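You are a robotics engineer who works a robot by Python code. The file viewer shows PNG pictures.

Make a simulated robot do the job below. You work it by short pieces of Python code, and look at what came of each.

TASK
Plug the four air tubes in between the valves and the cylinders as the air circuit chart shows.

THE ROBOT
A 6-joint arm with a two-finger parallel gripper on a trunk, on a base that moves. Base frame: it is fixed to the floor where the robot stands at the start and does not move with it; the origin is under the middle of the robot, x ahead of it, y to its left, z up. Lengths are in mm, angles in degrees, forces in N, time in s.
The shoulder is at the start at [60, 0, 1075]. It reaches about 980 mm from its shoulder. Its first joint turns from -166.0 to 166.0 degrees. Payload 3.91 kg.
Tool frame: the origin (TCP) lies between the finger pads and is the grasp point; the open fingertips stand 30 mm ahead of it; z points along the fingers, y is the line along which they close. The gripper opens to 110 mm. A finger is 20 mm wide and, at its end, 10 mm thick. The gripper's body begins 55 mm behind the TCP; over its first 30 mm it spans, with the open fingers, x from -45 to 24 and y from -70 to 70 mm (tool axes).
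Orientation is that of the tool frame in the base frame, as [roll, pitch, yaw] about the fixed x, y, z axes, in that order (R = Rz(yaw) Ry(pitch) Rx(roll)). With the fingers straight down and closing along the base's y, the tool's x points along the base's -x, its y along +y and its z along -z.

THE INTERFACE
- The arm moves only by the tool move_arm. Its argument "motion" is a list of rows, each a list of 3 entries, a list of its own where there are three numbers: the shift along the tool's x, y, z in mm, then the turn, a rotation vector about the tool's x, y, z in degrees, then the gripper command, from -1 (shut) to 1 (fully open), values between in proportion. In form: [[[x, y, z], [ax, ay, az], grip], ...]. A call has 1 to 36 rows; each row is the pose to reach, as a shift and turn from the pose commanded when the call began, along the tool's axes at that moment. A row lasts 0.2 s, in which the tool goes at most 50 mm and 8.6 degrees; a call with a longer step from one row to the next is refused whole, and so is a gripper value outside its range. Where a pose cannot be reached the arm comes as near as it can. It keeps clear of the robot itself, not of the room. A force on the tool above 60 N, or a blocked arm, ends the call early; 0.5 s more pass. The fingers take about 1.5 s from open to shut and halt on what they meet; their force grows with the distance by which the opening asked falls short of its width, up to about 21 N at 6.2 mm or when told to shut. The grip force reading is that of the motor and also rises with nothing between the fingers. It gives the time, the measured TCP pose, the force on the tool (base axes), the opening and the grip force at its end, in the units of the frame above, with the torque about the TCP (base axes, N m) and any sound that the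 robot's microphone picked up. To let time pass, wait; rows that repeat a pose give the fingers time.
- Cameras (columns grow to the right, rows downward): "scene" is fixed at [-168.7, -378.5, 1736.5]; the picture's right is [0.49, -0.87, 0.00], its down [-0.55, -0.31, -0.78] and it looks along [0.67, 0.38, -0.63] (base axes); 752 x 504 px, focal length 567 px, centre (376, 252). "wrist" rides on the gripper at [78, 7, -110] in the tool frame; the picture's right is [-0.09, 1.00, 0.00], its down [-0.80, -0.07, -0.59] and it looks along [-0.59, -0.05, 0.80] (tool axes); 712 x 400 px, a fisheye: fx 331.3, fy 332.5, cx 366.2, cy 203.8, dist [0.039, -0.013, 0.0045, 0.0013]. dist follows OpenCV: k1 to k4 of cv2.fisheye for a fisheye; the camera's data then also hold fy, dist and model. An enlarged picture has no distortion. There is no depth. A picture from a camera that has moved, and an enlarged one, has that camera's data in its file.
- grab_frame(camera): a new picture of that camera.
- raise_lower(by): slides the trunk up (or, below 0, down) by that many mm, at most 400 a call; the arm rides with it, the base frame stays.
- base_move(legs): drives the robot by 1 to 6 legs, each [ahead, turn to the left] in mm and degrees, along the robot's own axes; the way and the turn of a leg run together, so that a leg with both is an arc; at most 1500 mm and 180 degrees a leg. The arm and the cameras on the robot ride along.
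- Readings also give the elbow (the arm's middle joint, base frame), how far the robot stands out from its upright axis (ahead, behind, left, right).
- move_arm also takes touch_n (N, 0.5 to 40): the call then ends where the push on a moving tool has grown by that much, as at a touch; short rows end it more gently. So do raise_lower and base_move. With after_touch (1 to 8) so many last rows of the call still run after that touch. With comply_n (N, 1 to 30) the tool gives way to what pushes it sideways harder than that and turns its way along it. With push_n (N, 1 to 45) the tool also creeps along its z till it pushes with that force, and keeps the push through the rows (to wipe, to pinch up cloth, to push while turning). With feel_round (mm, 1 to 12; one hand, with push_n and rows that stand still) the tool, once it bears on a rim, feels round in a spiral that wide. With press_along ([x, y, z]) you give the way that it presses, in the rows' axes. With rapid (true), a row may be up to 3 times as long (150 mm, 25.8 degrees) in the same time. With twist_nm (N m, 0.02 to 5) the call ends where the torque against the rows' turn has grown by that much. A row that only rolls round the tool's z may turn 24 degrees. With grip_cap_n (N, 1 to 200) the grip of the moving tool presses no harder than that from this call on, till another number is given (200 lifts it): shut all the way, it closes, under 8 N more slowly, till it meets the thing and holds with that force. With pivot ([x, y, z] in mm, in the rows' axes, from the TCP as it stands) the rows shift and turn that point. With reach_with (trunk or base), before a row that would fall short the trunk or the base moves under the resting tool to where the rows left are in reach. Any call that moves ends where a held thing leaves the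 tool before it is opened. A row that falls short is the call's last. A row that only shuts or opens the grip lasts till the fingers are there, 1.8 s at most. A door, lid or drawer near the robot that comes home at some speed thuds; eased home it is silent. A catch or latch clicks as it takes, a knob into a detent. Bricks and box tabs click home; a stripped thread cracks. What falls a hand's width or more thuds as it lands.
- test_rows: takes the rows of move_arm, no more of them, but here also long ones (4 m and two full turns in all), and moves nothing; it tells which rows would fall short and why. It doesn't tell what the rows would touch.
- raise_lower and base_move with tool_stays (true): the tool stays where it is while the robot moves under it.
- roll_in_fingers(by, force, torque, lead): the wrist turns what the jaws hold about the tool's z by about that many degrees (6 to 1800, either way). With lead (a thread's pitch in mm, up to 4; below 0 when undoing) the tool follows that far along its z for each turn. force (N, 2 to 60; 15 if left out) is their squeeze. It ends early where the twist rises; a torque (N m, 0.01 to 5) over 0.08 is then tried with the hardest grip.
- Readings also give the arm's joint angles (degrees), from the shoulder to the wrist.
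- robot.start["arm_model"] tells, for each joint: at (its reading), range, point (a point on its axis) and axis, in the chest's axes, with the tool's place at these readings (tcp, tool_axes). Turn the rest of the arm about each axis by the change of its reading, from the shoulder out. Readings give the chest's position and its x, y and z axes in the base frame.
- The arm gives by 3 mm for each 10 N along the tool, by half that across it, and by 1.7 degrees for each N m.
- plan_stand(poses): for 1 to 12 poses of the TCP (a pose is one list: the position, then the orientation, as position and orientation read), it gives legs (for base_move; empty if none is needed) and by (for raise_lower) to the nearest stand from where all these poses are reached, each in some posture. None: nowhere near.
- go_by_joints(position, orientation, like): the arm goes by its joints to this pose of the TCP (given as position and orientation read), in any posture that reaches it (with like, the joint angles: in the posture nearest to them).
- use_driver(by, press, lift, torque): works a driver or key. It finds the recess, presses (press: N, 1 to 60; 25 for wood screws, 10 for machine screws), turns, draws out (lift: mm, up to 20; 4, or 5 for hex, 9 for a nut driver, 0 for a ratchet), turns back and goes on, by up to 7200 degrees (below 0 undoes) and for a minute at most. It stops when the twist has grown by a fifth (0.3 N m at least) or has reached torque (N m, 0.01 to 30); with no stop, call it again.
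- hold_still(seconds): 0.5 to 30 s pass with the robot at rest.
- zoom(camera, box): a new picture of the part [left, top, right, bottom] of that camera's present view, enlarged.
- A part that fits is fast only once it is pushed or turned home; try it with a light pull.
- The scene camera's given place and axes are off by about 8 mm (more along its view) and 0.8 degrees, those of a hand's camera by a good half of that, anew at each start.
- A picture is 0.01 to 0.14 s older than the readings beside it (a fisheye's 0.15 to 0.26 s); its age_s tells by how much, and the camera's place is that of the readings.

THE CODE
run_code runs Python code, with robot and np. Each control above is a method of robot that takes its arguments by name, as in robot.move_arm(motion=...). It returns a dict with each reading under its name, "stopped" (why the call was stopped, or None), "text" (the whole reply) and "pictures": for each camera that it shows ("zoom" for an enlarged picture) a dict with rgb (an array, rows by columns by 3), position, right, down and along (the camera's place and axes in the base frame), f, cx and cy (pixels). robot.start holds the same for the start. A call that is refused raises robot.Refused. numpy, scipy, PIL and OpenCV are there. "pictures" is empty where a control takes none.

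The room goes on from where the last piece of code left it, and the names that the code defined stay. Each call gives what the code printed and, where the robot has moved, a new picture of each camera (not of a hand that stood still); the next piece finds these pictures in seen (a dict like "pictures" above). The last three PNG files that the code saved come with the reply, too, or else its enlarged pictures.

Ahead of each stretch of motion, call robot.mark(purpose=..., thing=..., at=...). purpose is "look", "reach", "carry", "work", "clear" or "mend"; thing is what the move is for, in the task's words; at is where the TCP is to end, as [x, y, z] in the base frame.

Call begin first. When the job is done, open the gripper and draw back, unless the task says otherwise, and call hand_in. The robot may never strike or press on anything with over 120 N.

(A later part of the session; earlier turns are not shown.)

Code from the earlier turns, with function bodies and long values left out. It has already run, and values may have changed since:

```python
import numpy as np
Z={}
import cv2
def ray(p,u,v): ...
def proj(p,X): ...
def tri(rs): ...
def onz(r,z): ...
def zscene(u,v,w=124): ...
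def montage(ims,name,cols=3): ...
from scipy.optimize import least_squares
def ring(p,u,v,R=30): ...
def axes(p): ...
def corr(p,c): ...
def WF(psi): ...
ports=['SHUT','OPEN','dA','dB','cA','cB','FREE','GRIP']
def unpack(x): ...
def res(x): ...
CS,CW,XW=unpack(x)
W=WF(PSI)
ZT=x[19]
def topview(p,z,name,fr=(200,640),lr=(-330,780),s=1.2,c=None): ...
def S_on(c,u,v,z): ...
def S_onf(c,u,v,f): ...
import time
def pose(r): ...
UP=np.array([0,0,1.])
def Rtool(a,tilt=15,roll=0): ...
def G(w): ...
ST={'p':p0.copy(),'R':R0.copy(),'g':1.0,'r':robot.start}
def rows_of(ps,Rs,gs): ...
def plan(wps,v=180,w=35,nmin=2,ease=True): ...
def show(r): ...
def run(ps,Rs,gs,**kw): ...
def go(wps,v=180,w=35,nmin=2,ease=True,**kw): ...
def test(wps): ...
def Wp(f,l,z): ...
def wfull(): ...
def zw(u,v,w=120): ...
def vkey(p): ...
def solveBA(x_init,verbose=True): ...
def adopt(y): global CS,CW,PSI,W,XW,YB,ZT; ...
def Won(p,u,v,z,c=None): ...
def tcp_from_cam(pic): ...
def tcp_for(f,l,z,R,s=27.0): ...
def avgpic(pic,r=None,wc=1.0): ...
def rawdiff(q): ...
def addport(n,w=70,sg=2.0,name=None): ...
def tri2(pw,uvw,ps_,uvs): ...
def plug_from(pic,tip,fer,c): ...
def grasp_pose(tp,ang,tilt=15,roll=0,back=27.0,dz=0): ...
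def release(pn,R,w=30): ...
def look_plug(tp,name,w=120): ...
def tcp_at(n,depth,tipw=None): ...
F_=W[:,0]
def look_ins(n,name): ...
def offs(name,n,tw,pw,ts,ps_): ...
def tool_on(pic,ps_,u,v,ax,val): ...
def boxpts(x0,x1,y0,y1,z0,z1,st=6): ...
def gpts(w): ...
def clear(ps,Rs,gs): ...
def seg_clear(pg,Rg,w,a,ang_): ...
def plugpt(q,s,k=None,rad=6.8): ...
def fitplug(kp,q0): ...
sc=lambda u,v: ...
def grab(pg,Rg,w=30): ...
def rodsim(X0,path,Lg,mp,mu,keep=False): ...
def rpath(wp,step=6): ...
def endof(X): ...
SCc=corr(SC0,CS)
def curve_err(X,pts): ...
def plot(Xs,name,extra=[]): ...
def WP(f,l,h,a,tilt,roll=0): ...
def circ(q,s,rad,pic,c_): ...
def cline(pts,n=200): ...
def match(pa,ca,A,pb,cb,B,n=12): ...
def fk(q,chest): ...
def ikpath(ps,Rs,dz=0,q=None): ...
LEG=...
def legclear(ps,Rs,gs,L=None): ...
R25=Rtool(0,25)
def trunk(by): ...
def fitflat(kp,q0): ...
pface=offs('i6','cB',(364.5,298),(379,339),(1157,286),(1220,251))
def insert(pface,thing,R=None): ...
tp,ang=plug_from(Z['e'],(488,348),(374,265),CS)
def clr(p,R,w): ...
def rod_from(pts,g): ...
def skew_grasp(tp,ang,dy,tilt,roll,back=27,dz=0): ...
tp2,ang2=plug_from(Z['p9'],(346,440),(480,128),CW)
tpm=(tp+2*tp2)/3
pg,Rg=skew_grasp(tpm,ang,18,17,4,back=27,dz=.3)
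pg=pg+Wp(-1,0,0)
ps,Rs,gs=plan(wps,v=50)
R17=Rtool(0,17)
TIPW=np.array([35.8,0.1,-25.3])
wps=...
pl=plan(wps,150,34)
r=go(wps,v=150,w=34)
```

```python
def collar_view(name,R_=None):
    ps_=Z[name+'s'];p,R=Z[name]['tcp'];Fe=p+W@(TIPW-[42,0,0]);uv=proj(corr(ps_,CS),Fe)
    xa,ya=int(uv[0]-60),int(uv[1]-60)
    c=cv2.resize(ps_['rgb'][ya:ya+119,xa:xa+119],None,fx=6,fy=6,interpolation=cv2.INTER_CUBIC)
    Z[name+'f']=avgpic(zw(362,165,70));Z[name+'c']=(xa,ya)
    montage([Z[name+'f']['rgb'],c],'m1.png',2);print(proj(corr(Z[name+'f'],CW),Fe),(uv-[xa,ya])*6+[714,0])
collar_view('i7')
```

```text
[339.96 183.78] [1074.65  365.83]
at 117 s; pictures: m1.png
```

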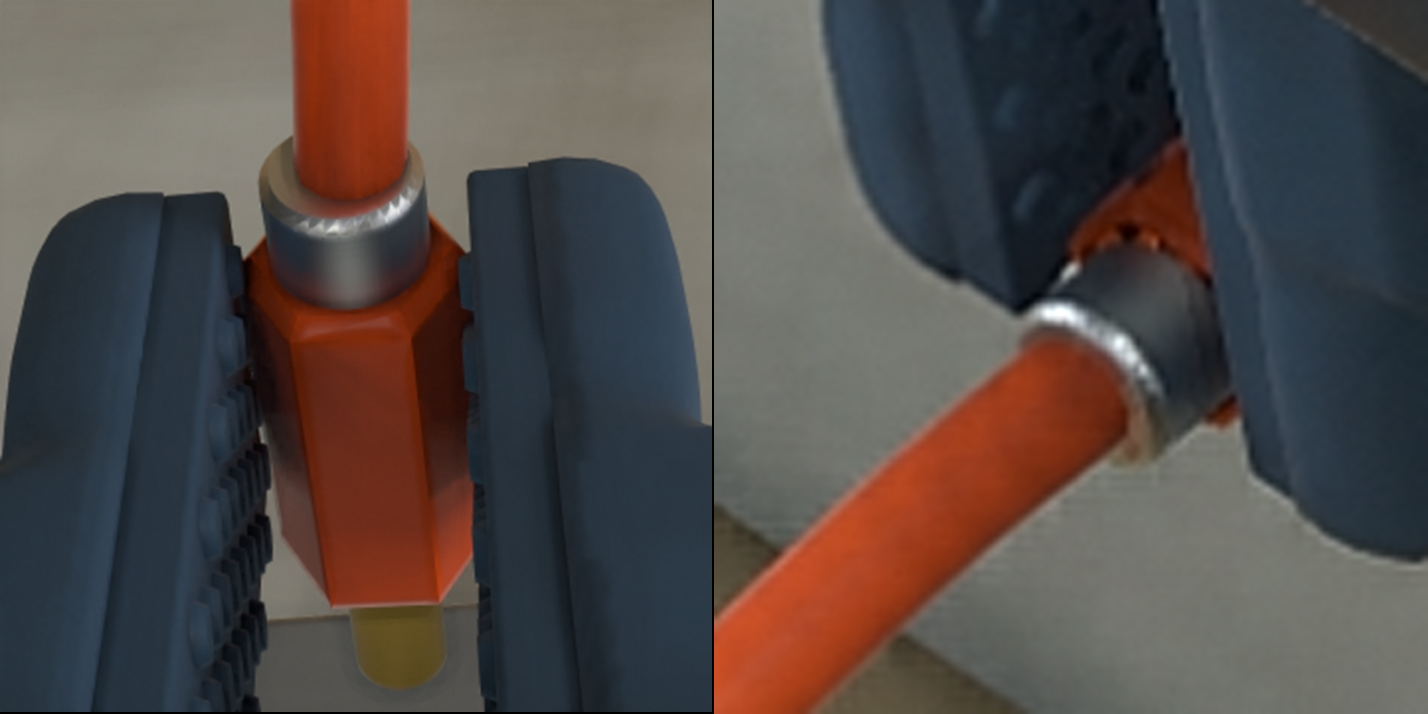

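```python
def offs_collar(name,n,cw_,cs_,tw,pw):
    xa,ya=Z[name+'c']
    Fe,e=tri2(Z[name+'f'],cw_,Z[name+'s'],(xa+(cs_[0]-714)/6,ya+cs_[1]/6));print('collar',W.T@Fe,e)
    rr=ray(corr(Z[name],CW),*tw);T=onz(rr,Fe[2]);p,R=Z[name]['tcp']
    print('tip (level)',W.T@T,'length',np.linalg.norm(T-Fe),'from TCP',W.T@(T-p),'past finger',F_@(T-p-R@[-10,0,30]))
    o,d=rr;b=d@(Fe-o);T2=o+d*(b+np.sqrt(42.0**2-(np.sum((Fe-o)**2)-b*b)));print('tip (42 long)',W.T@T2,'pitch',np.degrees(np.arcsin((T2-Fe)[2]/42)))
    Q,e=tri2(Z[name],pw,Z[name+'s'],proj(corr(Z[name+'s'],CS),XW[n]));print('port',W.T@Q,e,W.T@XW[n])
    Tm=(T+T2)/2;print('diff',W.T@(Q-Tm));return ST['p']+(Q-Tm)
pface=offs_collar('i7','GRIP',(342.5,180),(1095,380),(363.5,341),(391,463))
```

```text
collar [ 483.5   -47.48 1021.08] [0.1, 0.1]
tip (level) [ 526.24  -47.94 1021.08] length 42.742291617767016 from TCP [ 38.36  -0.37 -27.6 ] past finger 20.035569488798853
tip (42 long) [ 525.49  -47.89 1021.64] pitch 0.7609721370189058
port [ 547.45  -46.76 1021.85] [0.1, 0.1] [ 546.41  -47.38 1022.98]
diff [21.58  1.15  0.49]
at 117 s; pictures: none, as the robot has not moved
```

```python
pface=pface-Wp(0,.2,0)
ok=insert(pface,'orange air tube, push first plug into clamp cylinder GRIP and check it',R17)
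a=zw(366,205,130);Z['e']=zscene(345,345,150);montage([a['rgb'],Z['e']['rgb']],'m1.png',2)
```

```text
t 120.4 stop None TCPw [ 522.98  -47.33 1048.1 ] err [-4.51 -0.8  -0.67] rot 0.67 Fw [-11.96   2.26   0.8 ] T [0.09 0.24 0.05] w 11.9 21.3 q [23.5, 1.0, 0.0, 102.7, 3.2, 60.3, -9.9] {'heard': 'snap'}
depth 12.8 heard snap
t 121.5 stop None TCPw [ 522.7   -45.86 1047.8 ] err [ 3.01  0.68 -0.97] rot 0.67 Fw [8.66 2.05 2.9 ] T [ 0.02 -0.27  0.08] w 11.9 21.3 q [23.6, -0.1, 0.0, 104.0, 3.5, 58.7, -10.2] {}
pull: depth 12.5 ['mean force: [8.39, -0.21, 3.04]']
at 122 s; pictures: scene, wrist, m1.png
```

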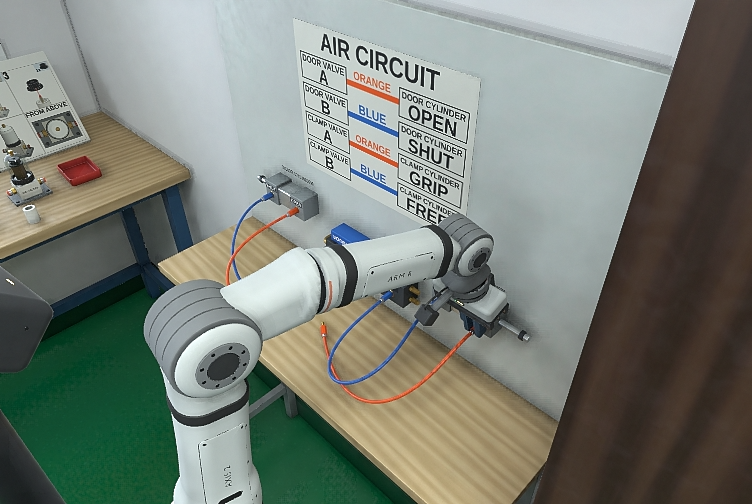

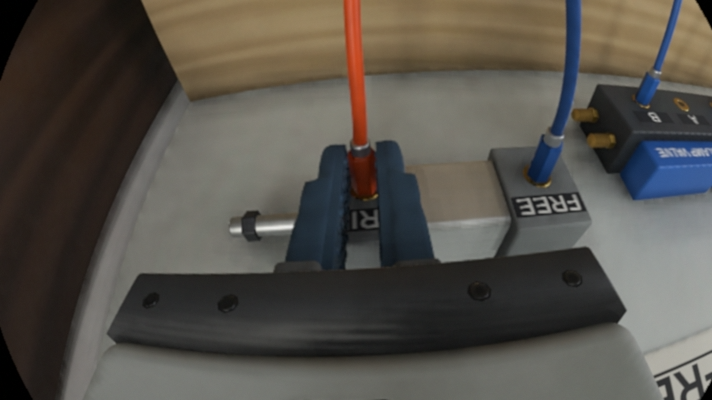

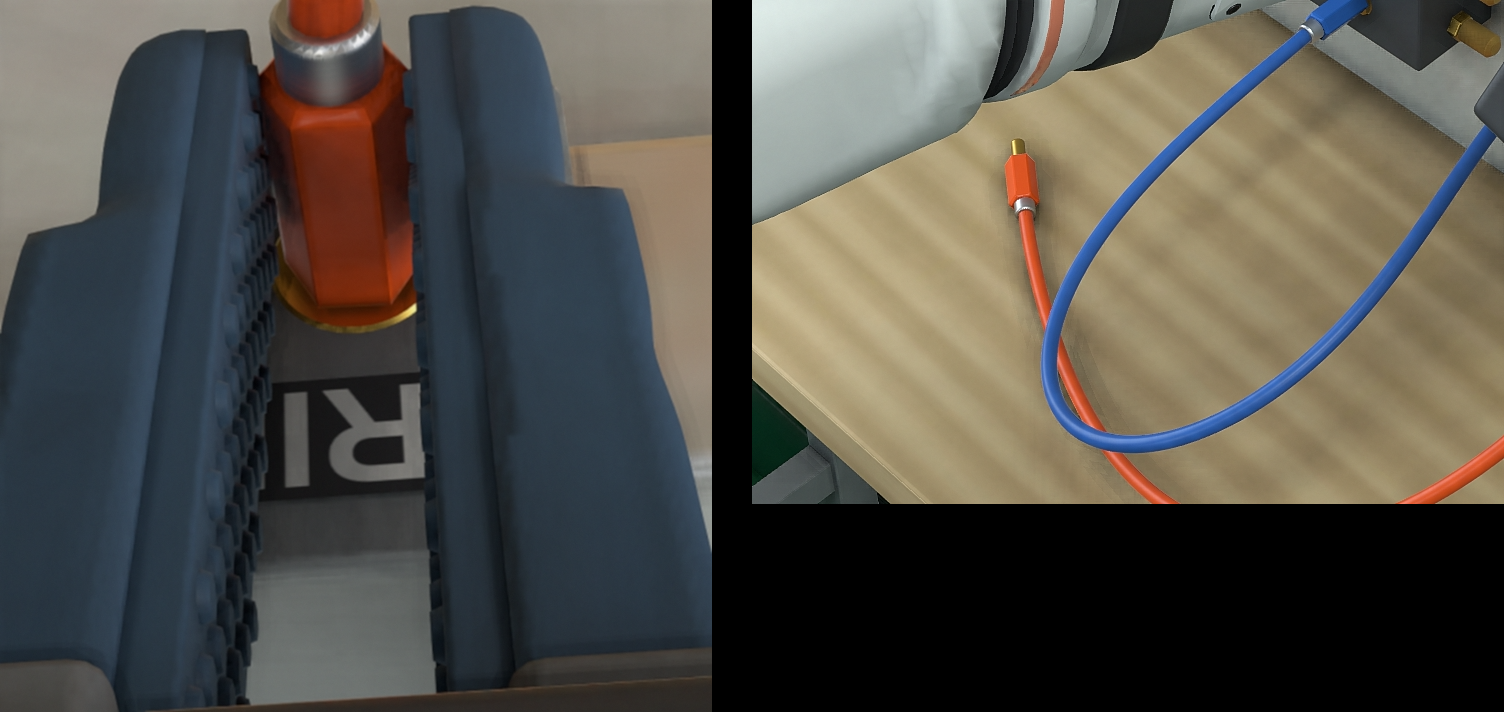

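```python
tp,ang=plug_from(Z['e'],(266,141),(273,206),CS)
sl=np.array([(1307,36),(1250,82),(1180,146),(1110,222),(1065,295),(1049,360),(1062,415),(1110,442),(1170,440),(1240,413),(1320,352),(1400,262),(1460,172),(1488,134)],float)-[752,0]
rays=[ray(corr(Z['e'],CS),*a) for a in cline(sl,200)]
Ow=W.T@rays[0][0];Dw=np.array([W.T@r_[1] for r_ in rays])
# rod with both ends clamped, drawn toward the scene rays
n=24;seg=472/n
t_=np.linspace(0,1,n+1);Xi=np.c_[503-195*np.sin(np.pi*t_)**.7,166.5-124*(1-np.cos(np.pi*t_))/2,956+67*t_-50*np.sin(np.pi*t_)]
def f(x_):
    X=np.vstack([[523,166.5,956],[503.5,166.5,956],x_.reshape(-1,3),[503.5,42.6,1023],[523,42.6,1023]])
    e=np.diff(X,axis=0);l=np.linalg.norm(e,axis=1);V=X[2:-4]-Ow
    dist=np.linalg.norm(np.cross(V[:,None,:],Dw[None]),axis=2).min(1)
    return np.r_[(l[1:-1]-seg)*5,np.diff(e,axis=0).ravel()*.7,dist]
S=least_squares(f,Xi[1:-1].ravel(),max_nfev=150);BL=np.vstack([[503.5,166.5,956],S.x.reshape(-1,3),[503.5,42.6,1023]]);print((BL-[0,0,ZT])[::2].round(),S.cost)
BLd=cline(BL,120)
for tilt in(13,15,18):
    for dy in(0,10,20):
        p_,R=skew_grasp(tp,ang,dy,tilt,0);print(tilt,dy,legclear([p_],[R],[G(26)],BLd),legclear([p_],[R],[G(26)]))
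```

```text
tip [458.49 282.45 856.17] ferrule [435.52 251.89 856.17] len 38.2 dir 53.1
[[504. 166. 106.]
 [465. 165. 101.]
 [426. 163.  94.]
 [388. 154.  90.]
 [354. 135.  91.]
 [329. 107. 100.]
 [318.  73. 117.]
 [325.  41. 137.]
 [352.  21. 156.]
 [389.  17. 168.]
 [427.  24. 173.]
 [465.  35. 174.]
 [504.  43. 173.]] 77.99362427703613
13 0 (9, 'cam', 0) (10, 'box', 0)
13 10 (9, 'cam', 0) (9, 'box', 0)
13 20 (10, 'cam', 0) (8, 'box', 0)
15 0 (4, 'cam', 0) (13, 'box', 0)
15 10 (4, 'cam', 0) (13, 'box', 0)
15 20 (7, 'cam', 0) (11, 'box', 0)
18 0 (-2, 'cam', 0) (18, 'box', 0)
18 10 (-2, 'cam', 0) (18, 'box', 0)
18 20 (2, 'cam', 0) (16, 'box', 0)
at 122 s; pictures: none, as the robot has not moved
```

```python
pg,Rg=grasp_pose(tp,ang,tilt=13,back=27.5,dz=.3);pre=pg-Rg[:,2]*48
robot.mark(purpose='clear',thing='orange air tube, first plug',at=[float(v) for v in pface+F_*12.5-R17[:,2]*35])
r=release(pface+F_*12.5,R17,28)
wps=[(ST['p']-R17[:,2]*30,R17,G(28)),(Wp(470,45,1085),Rtool(12,16),G(28)),(Wp(432,205,1030),Rtool(42,14),G(26)),(pre,Rg,G(26))]
pl=plan(wps,190,38);clear(*pl);ALL=np.vstack([LEG,BLd]);print([legclear([a],[b],[c],ALL)[0] for a,b,c in zip(*pl)]);print(ikpath(*pl[:2])[::3].round())
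assert legclear(*pl,ALL)[0]>5
robot.mark(purpose='reach',thing='orange air tube, second plug',at=[float(v) for v in pg])
r=go(wps,v=190,w=38);time.sleep(.5);look_plug(tp,'p10')
```

```text
t 122.6 stop None TCPw [ 521.76  -48.58 1047.5 ] err [-0.94 -2.05 -1.27] rot 0.3 Fw [ 0.44 -0.5   0.7 ] T [-0.03  0.07  0.03] w 27.9 0.0 q [23.5, 0.5, 0.0, 103.5, 3.3, 59.4, -10.0] {}
13 rows; clearance {'clampcyl': (10, 0), 'clamprod': (24, 0)}
[59, 55, 30, 26, 25, 46, 82, 64, 49, 40, 26, 25, 26]
[[ 23.  -1.  -0. 101.   3.  62. -10.]
 [ 13.  -7.   0. 106.   3.  66. -10.]
 [ -3.  -7.   0. 109.   3.  64. -14.]
 [-13.  -3.   0. 113.   5.  57. -22.]
 [-15.   4.   0. 118.   7.  46. -28.]]
t 125.7 stop None TCPw [431.34 245.73 927.9 ] err [-0.49 -1.26 -1.32] rot 0.21 Fw [-0.34  0.12 -0.1 ] T [-0.03  0.03 -0.01] w 25.8 0.1 q [-14.7, 3.7, 0.0, 118.5, 7.1, 46.1, -28.0] {}
cam [-0.75 -0.66 -0.38] [ 0.21 -0.04 -0.11]
read [-0.49 -1.26 -1.32] [0.21 0.   0.04]
pred tip [359.49 458.83]
at 126 s; pictures: scene, wrist, 216_zoom.png
```

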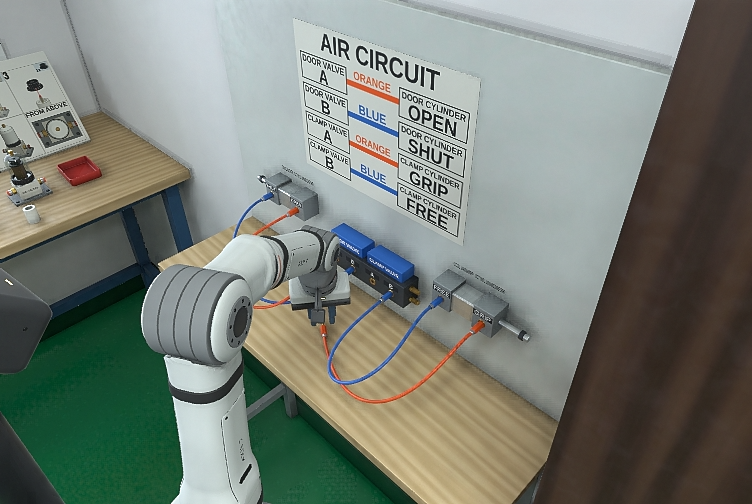

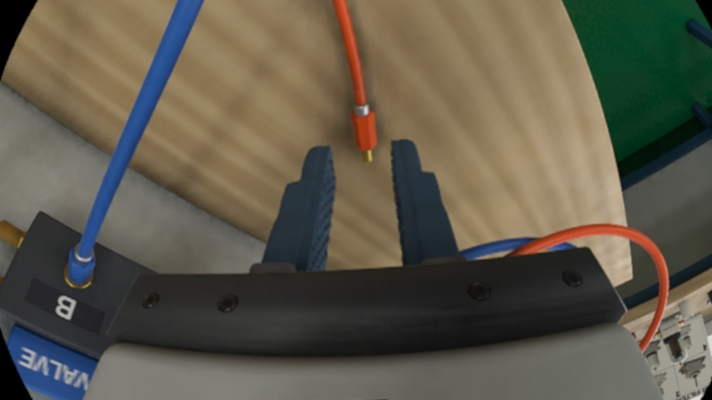

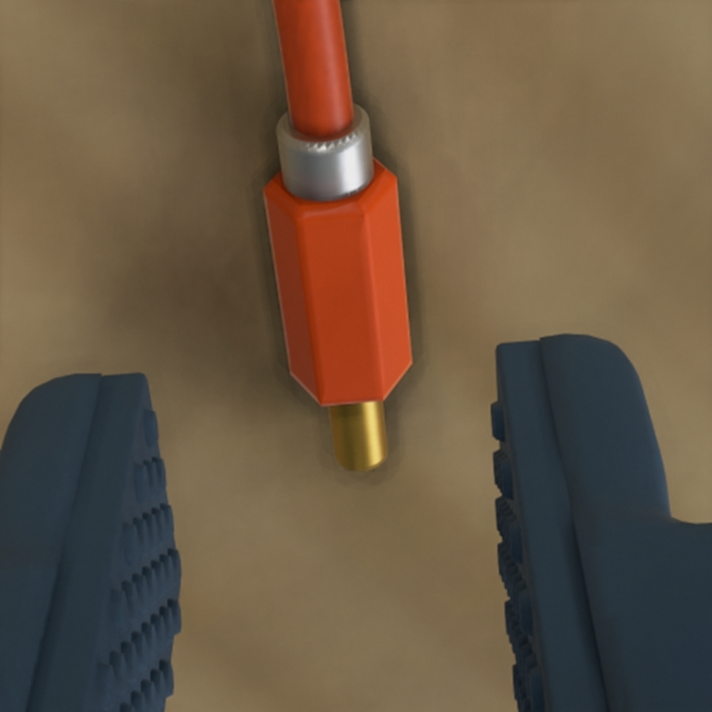

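```python
tp2,ang2=plug_from(Z['p10'],(361,454),(325,147),CW)
pg,Rg=grasp_pose(tp2,(ang2+ang)/2,tilt=13,back=27.5,dz=.4);print(W.T@pg)
ps,Rs,gs=plan([(pg-Rg[:,2]*10,Rg,G(26)),(pg,Rg,G(26))],v=80)
r=run(ps+[pg,pg],Rs+[Rg,Rg],gs+[G(26),-1]);time.sleep(.6)
Z['g8']=avgpic(zw(362,178,100));rawdiff(Z['g8'])
```

```text
tip [457.89 282.03 856.17] ferrule [434.5  250.47 856.17] len 39.3 dir 53.5
[437.8  255.11 882.55]
t 127.8 stop None TCPw [437.45 253.62 882.9 ] err [-0.35 -1.49  0.35] rot 0.28 Fw [-0.17  0.27  0.1 ] T [ 0.03  0.01 -0.02] w 12.0 21.0 q [-15.1, 8.3, 0.0, 120.9, 8.1, 39.2, -29.5] {}
cam [-0.09 -1.13  1.6 ] [ 0.13  0.01 -0.26]
read [-0.35 -1.49  0.35] [ 0.04  0.1  -0.26]
at 128 s; pictures: scene, wrist, 219_zoom.png
```

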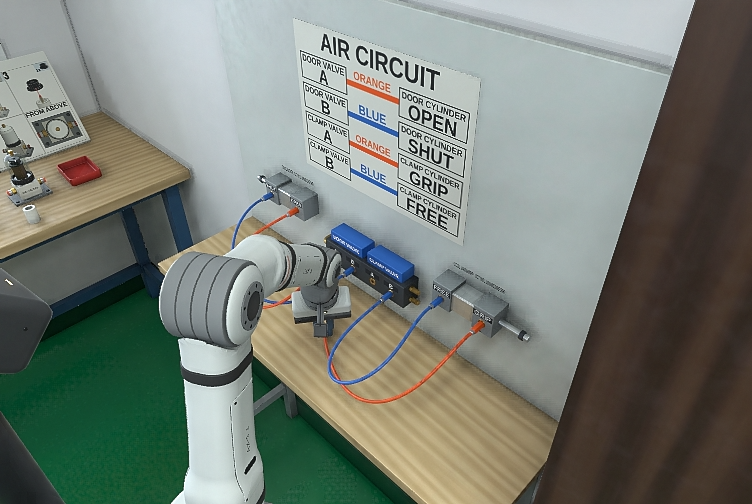

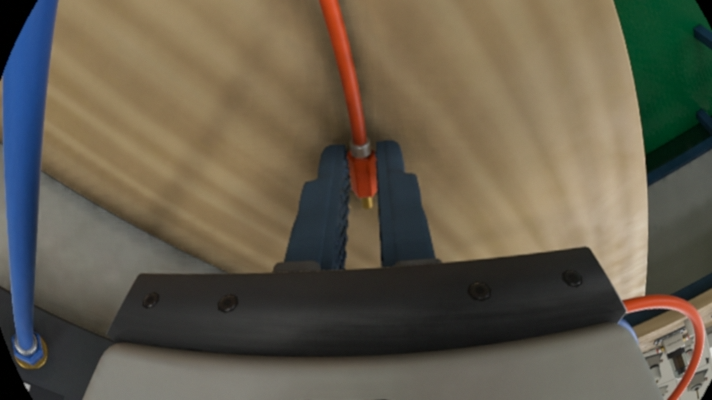

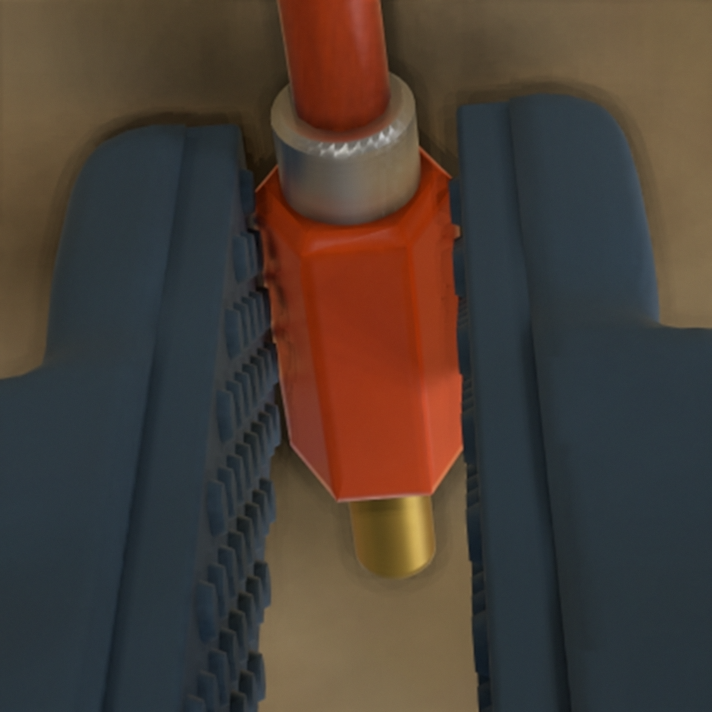

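```python
R13=Rtool(0,13);TIPW=np.array([34.5,0,-26.3])
wps=[(ST['p']+Wp(-3,-8,28),Rtool(48,13),-1),(Wp(445,226,958),Rtool(20,13),-1),(Wp(468,218.5,981),Rtool(2,13),-1),(tcp_at('cA',-20),R13,-1)]
pl=plan(wps,130,32);clear(*pl);print([legclear([a],[b],[c],ALL)[0] for a,b,c in zip(*pl)]);clear([tcp_at('cA',14)],[R13],[-1])
robot.mark(purpose='carry',thing='orange air tube, second plug, to clamp valve A',at=[float(v) for v in tcp_at('cA',13)])
r=go(wps,v=130,w=32);time.sleep(.6);look_ins('cA','i8')
```

```text
12 rows; clearance {'valve': (38, 11)}
[19, 17, 24, 29, 29, 31, 32, 32, 30, 27, 27, 26]
1 rows; clearance {'wall': (38, 0), 'valve': (4, 0)}
t 130.7 stop None TCPw [494.  216.7 982.3] err [ 1.95 -1.74 -0.05] rot 0.41 Fw [ 0.25 -0.56 -0.8 ] T [ 0.02  0.01 -0.03] w 12.0 20.6 q [-12.8, 6.3, 0.0, 106.4, -6.9, 55.8, 30.5] {}
cam [-0.19 -1.19  0.13] [-0.33 -0.05 -0.2 ]
read [ 1.95 -1.74 -0.05] [-0.35  0.   -0.21]
pred wrist tip [364.25 358.9 ] port [387.99 476.78]
pred scene tip [1067.49  371.6 ] port [1222.03  255.81]
at 131 s; pictures: scene, wrist, m1.png
```

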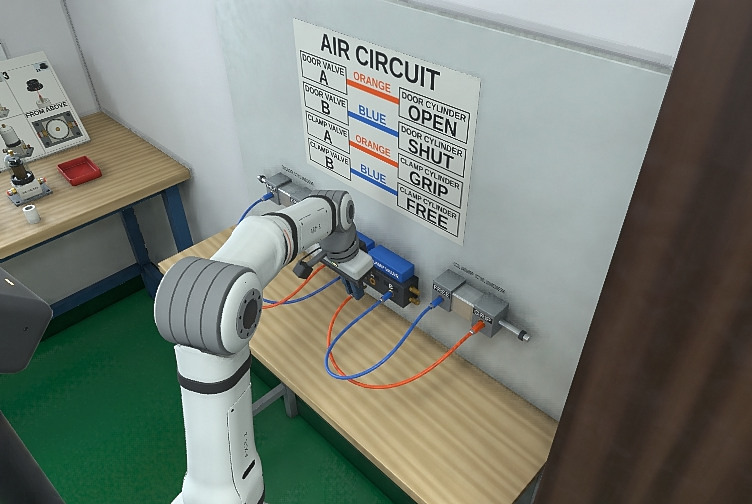

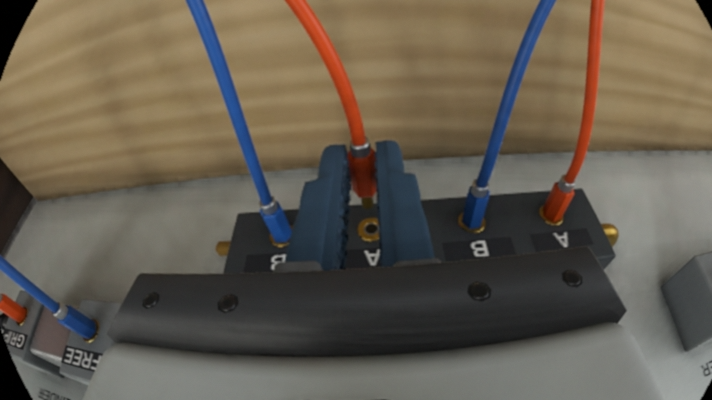

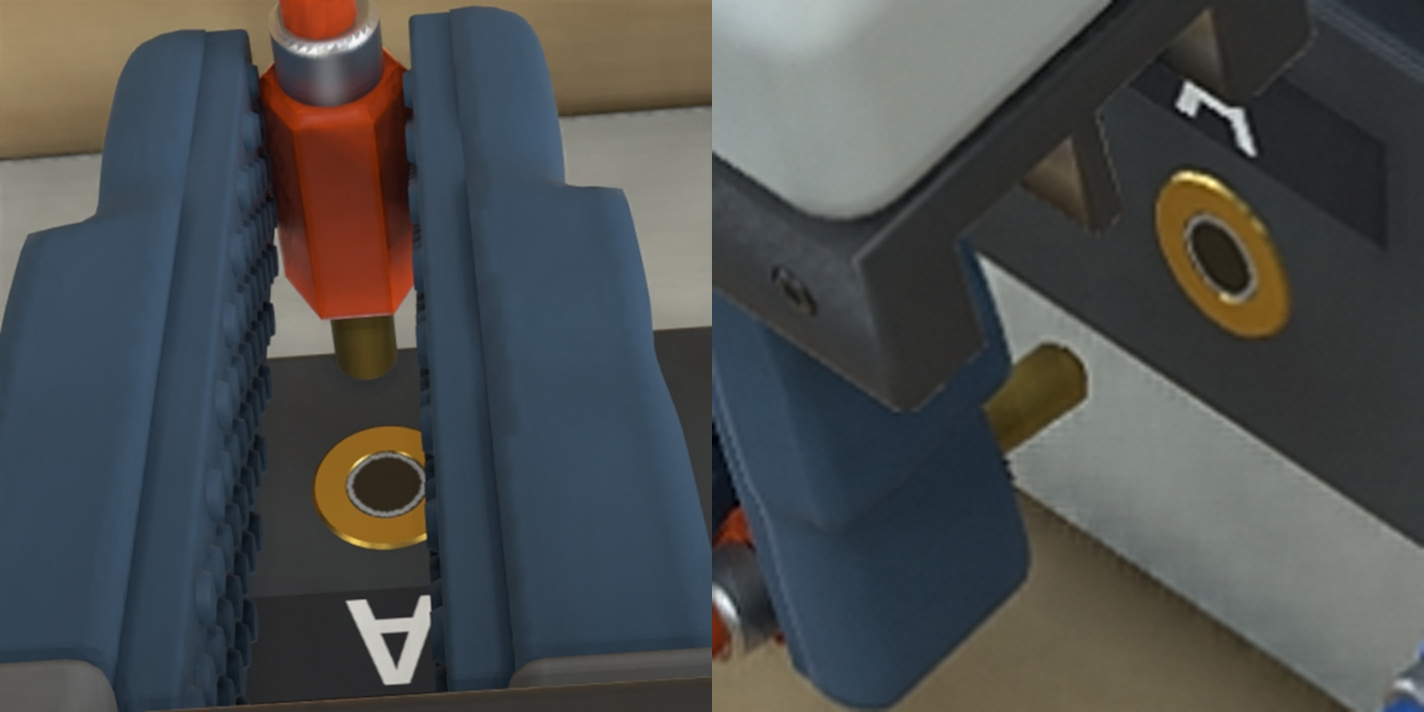

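```python
pface=offs('i8','cA',(365,360.5),(389,487.5),(1067,372),(1224,254))
d_=W.T@(pface-ST['p']);assert abs(d_[1])<3 and abs(d_[2])<3
pface=pface-Wp(0,.5,0)
ok=insert(pface,'orange air tube, push second plug into clamp valve A and check it',R13)
a=zw(366,205,130)
```

```text
tip [527.14 217.49 956.15] [0.1, 0.1] port [546.73 218.31 956.8 ] [0.4, 0.4] model [546.54 218.44 956.05]
diff [19.59  0.81  0.65] tip from TCP [ 34.51   0.03 -26.23]
finger front corner behind tip 18.007417307074363
t 134.4 stop None TCPw [523.96 218.73 982.3 ] err [-4.98 -0.02 -0.7 ] rot 0.95 Fw [-10.84   1.93  -2.  ] T [0.04 0.3  0.08] w 12.0 21.2 q [-10.8, 10.8, 0.0, 100.6, -5.9, 57.6, 28.3] {'heard': 'snap'}
depth 12.3 heard snap
t 135.5 stop None TCPw [524.42 218.54 981.9 ] err [ 3.28 -0.21 -1.1 ] rot 0.5 Fw [ 8.2   2.24 -2.  ] T [ 0.06 -0.17  0.01] w 12.0 20.9 q [-11.2, 9.9, 0.0, 101.8, -6.6, 56.2, 29.1] {}
pull: depth 12.8 ['mean force: [8.46, -0.23, -2.3]']
at 136 s; pictures: scene, wrist, 227_zoom.png
```

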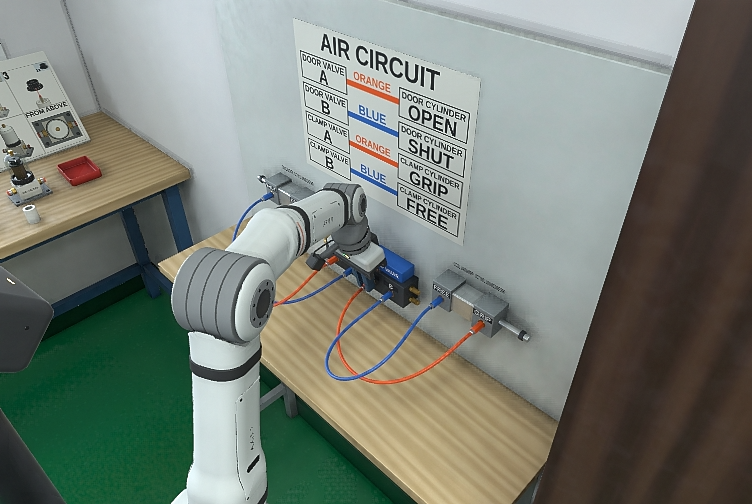

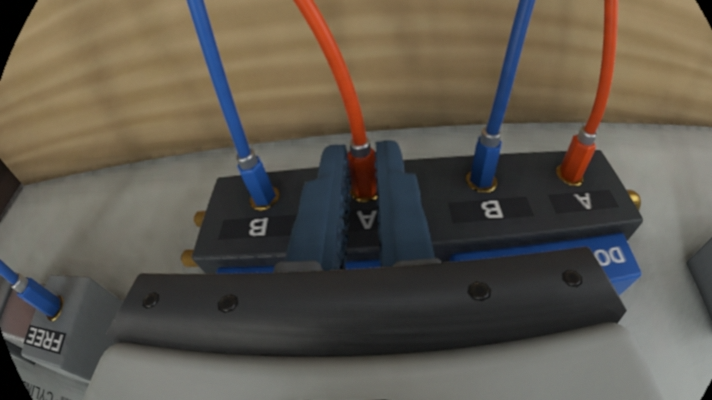

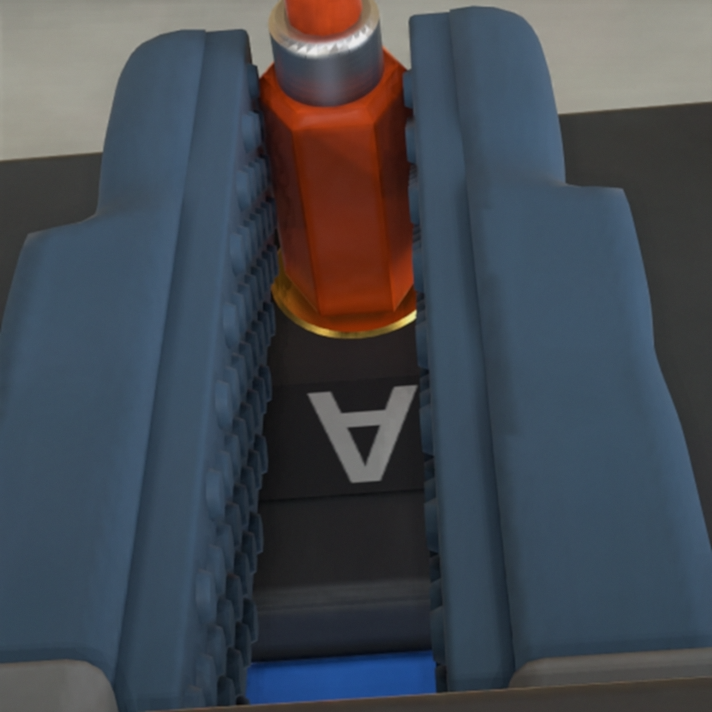

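```python
pend=Wp(385,225,1135)
robot.mark(purpose='clear',thing='the plugged air tubes',at=[float(v) for v in pend])
r=release(pface+F_*12.5,R13,28)
wps=[(ST['p']-R13[:,2]*35+Wp(-3,0,0),R13,G(30)),(Wp(465,221,1080),R13,G(60)),(pend,R13,1.0)]
test(wps)
r=go(wps,v=150,w=32);time.sleep(1.5)
ims=[zscene(*proj(SCc,(XW[a]+XW[b])/2-F_*15),124)['rgb'] for a,b in(('SHUT','OPEN'),('dA','cB'),('FREE','GRIP'))]
montage(ims,'m1.png',2)
q=avgpic(wfull());ims=[]
for n in ports:
    uv=proj(corr(q,CW),XW[n]-F_*10);print(n,uv)
    if 0<uv[0]<712 and 0<uv[1]<400: ims.append(cv2.resize(zw(*uv,w=50)['rgb'],(356,356),interpolation=cv2.INTER_AREA))
montage(ims,'m2.png',4)
```

```text
t 136.4 stop None TCPw [523.8  217.76 983.2 ] err [-0.34 -0.99  0.2 ] rot 0.34 Fw [-0.17  0.27 -0.4 ] T [0.01 0.03 0.  ] w 27.7 0.2 q [-11.2, 10.2, 0.0, 101.4, -6.8, 56.8, 29.0] {}
every row is in reach
t 138.8 stop None TCPw [ 381.99  221.79 1136.  ] err [-3.01 -3.21  1.  ] rot 0.22 Fw [ 0.1  -0.39 -0.5 ] T [-0.01 -0.    0.  ] w 109.7 0.1 q [-21.8, -8.7, 0.0, 98.5, -7.5, 79.6, 37.2] {}
SHUT [645.24 193.68]
OPEN [587.79 199.06]
dA [467.03 161.28]
dB [421.11 164.28]
cA [368.32 168.24]
cB [321.55 172.18]
FREE [204.9 227.7]
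GRIP [141.79 231.47]
at 139 s; pictures: scene, wrist, m1.png, m2.png
```

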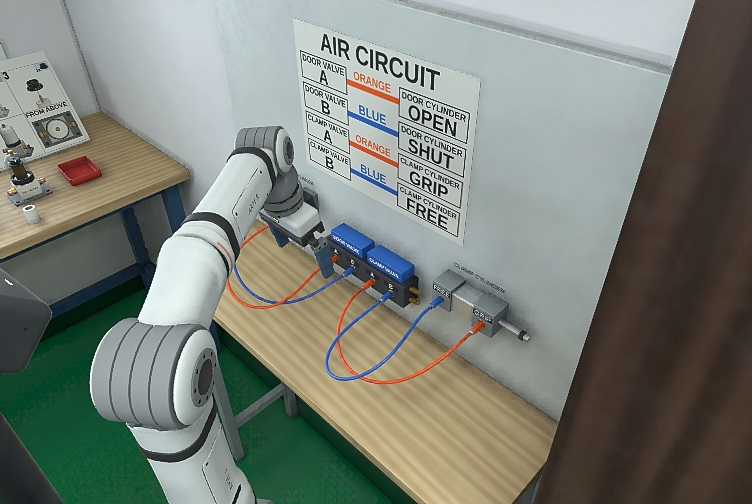

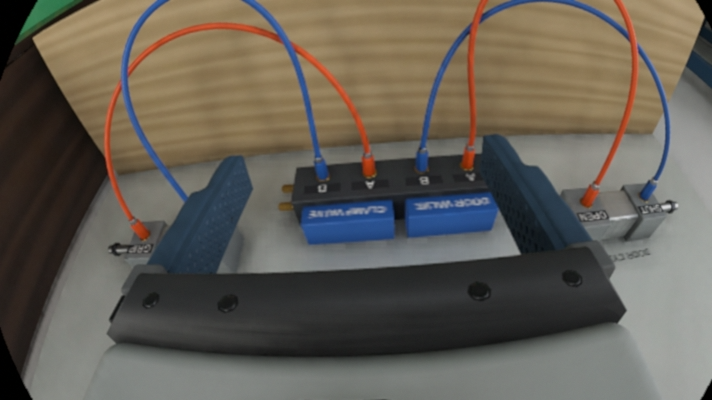

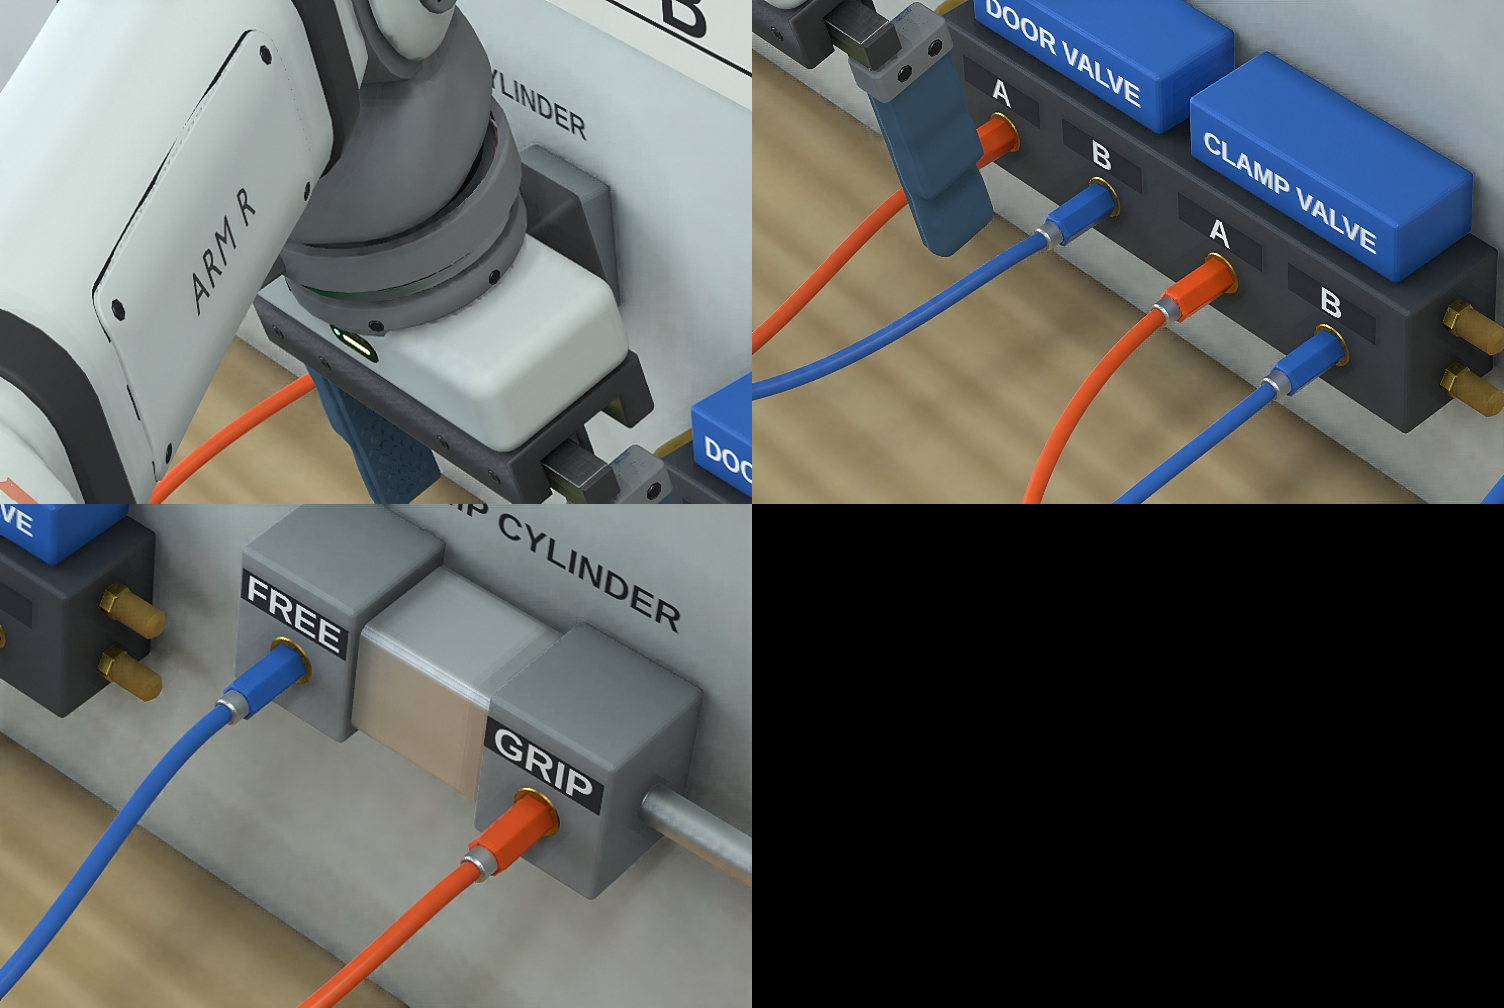

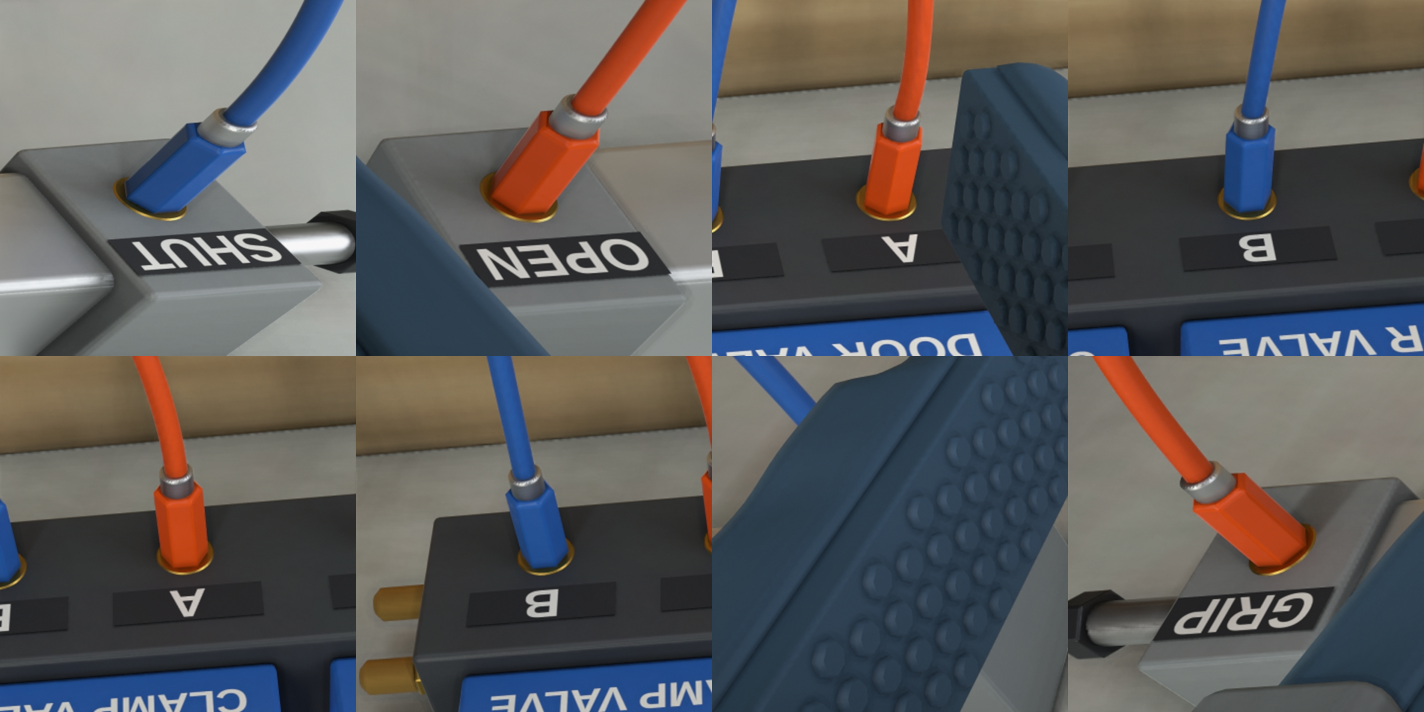

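Request:
hand_in()

```text
Handed in.
```

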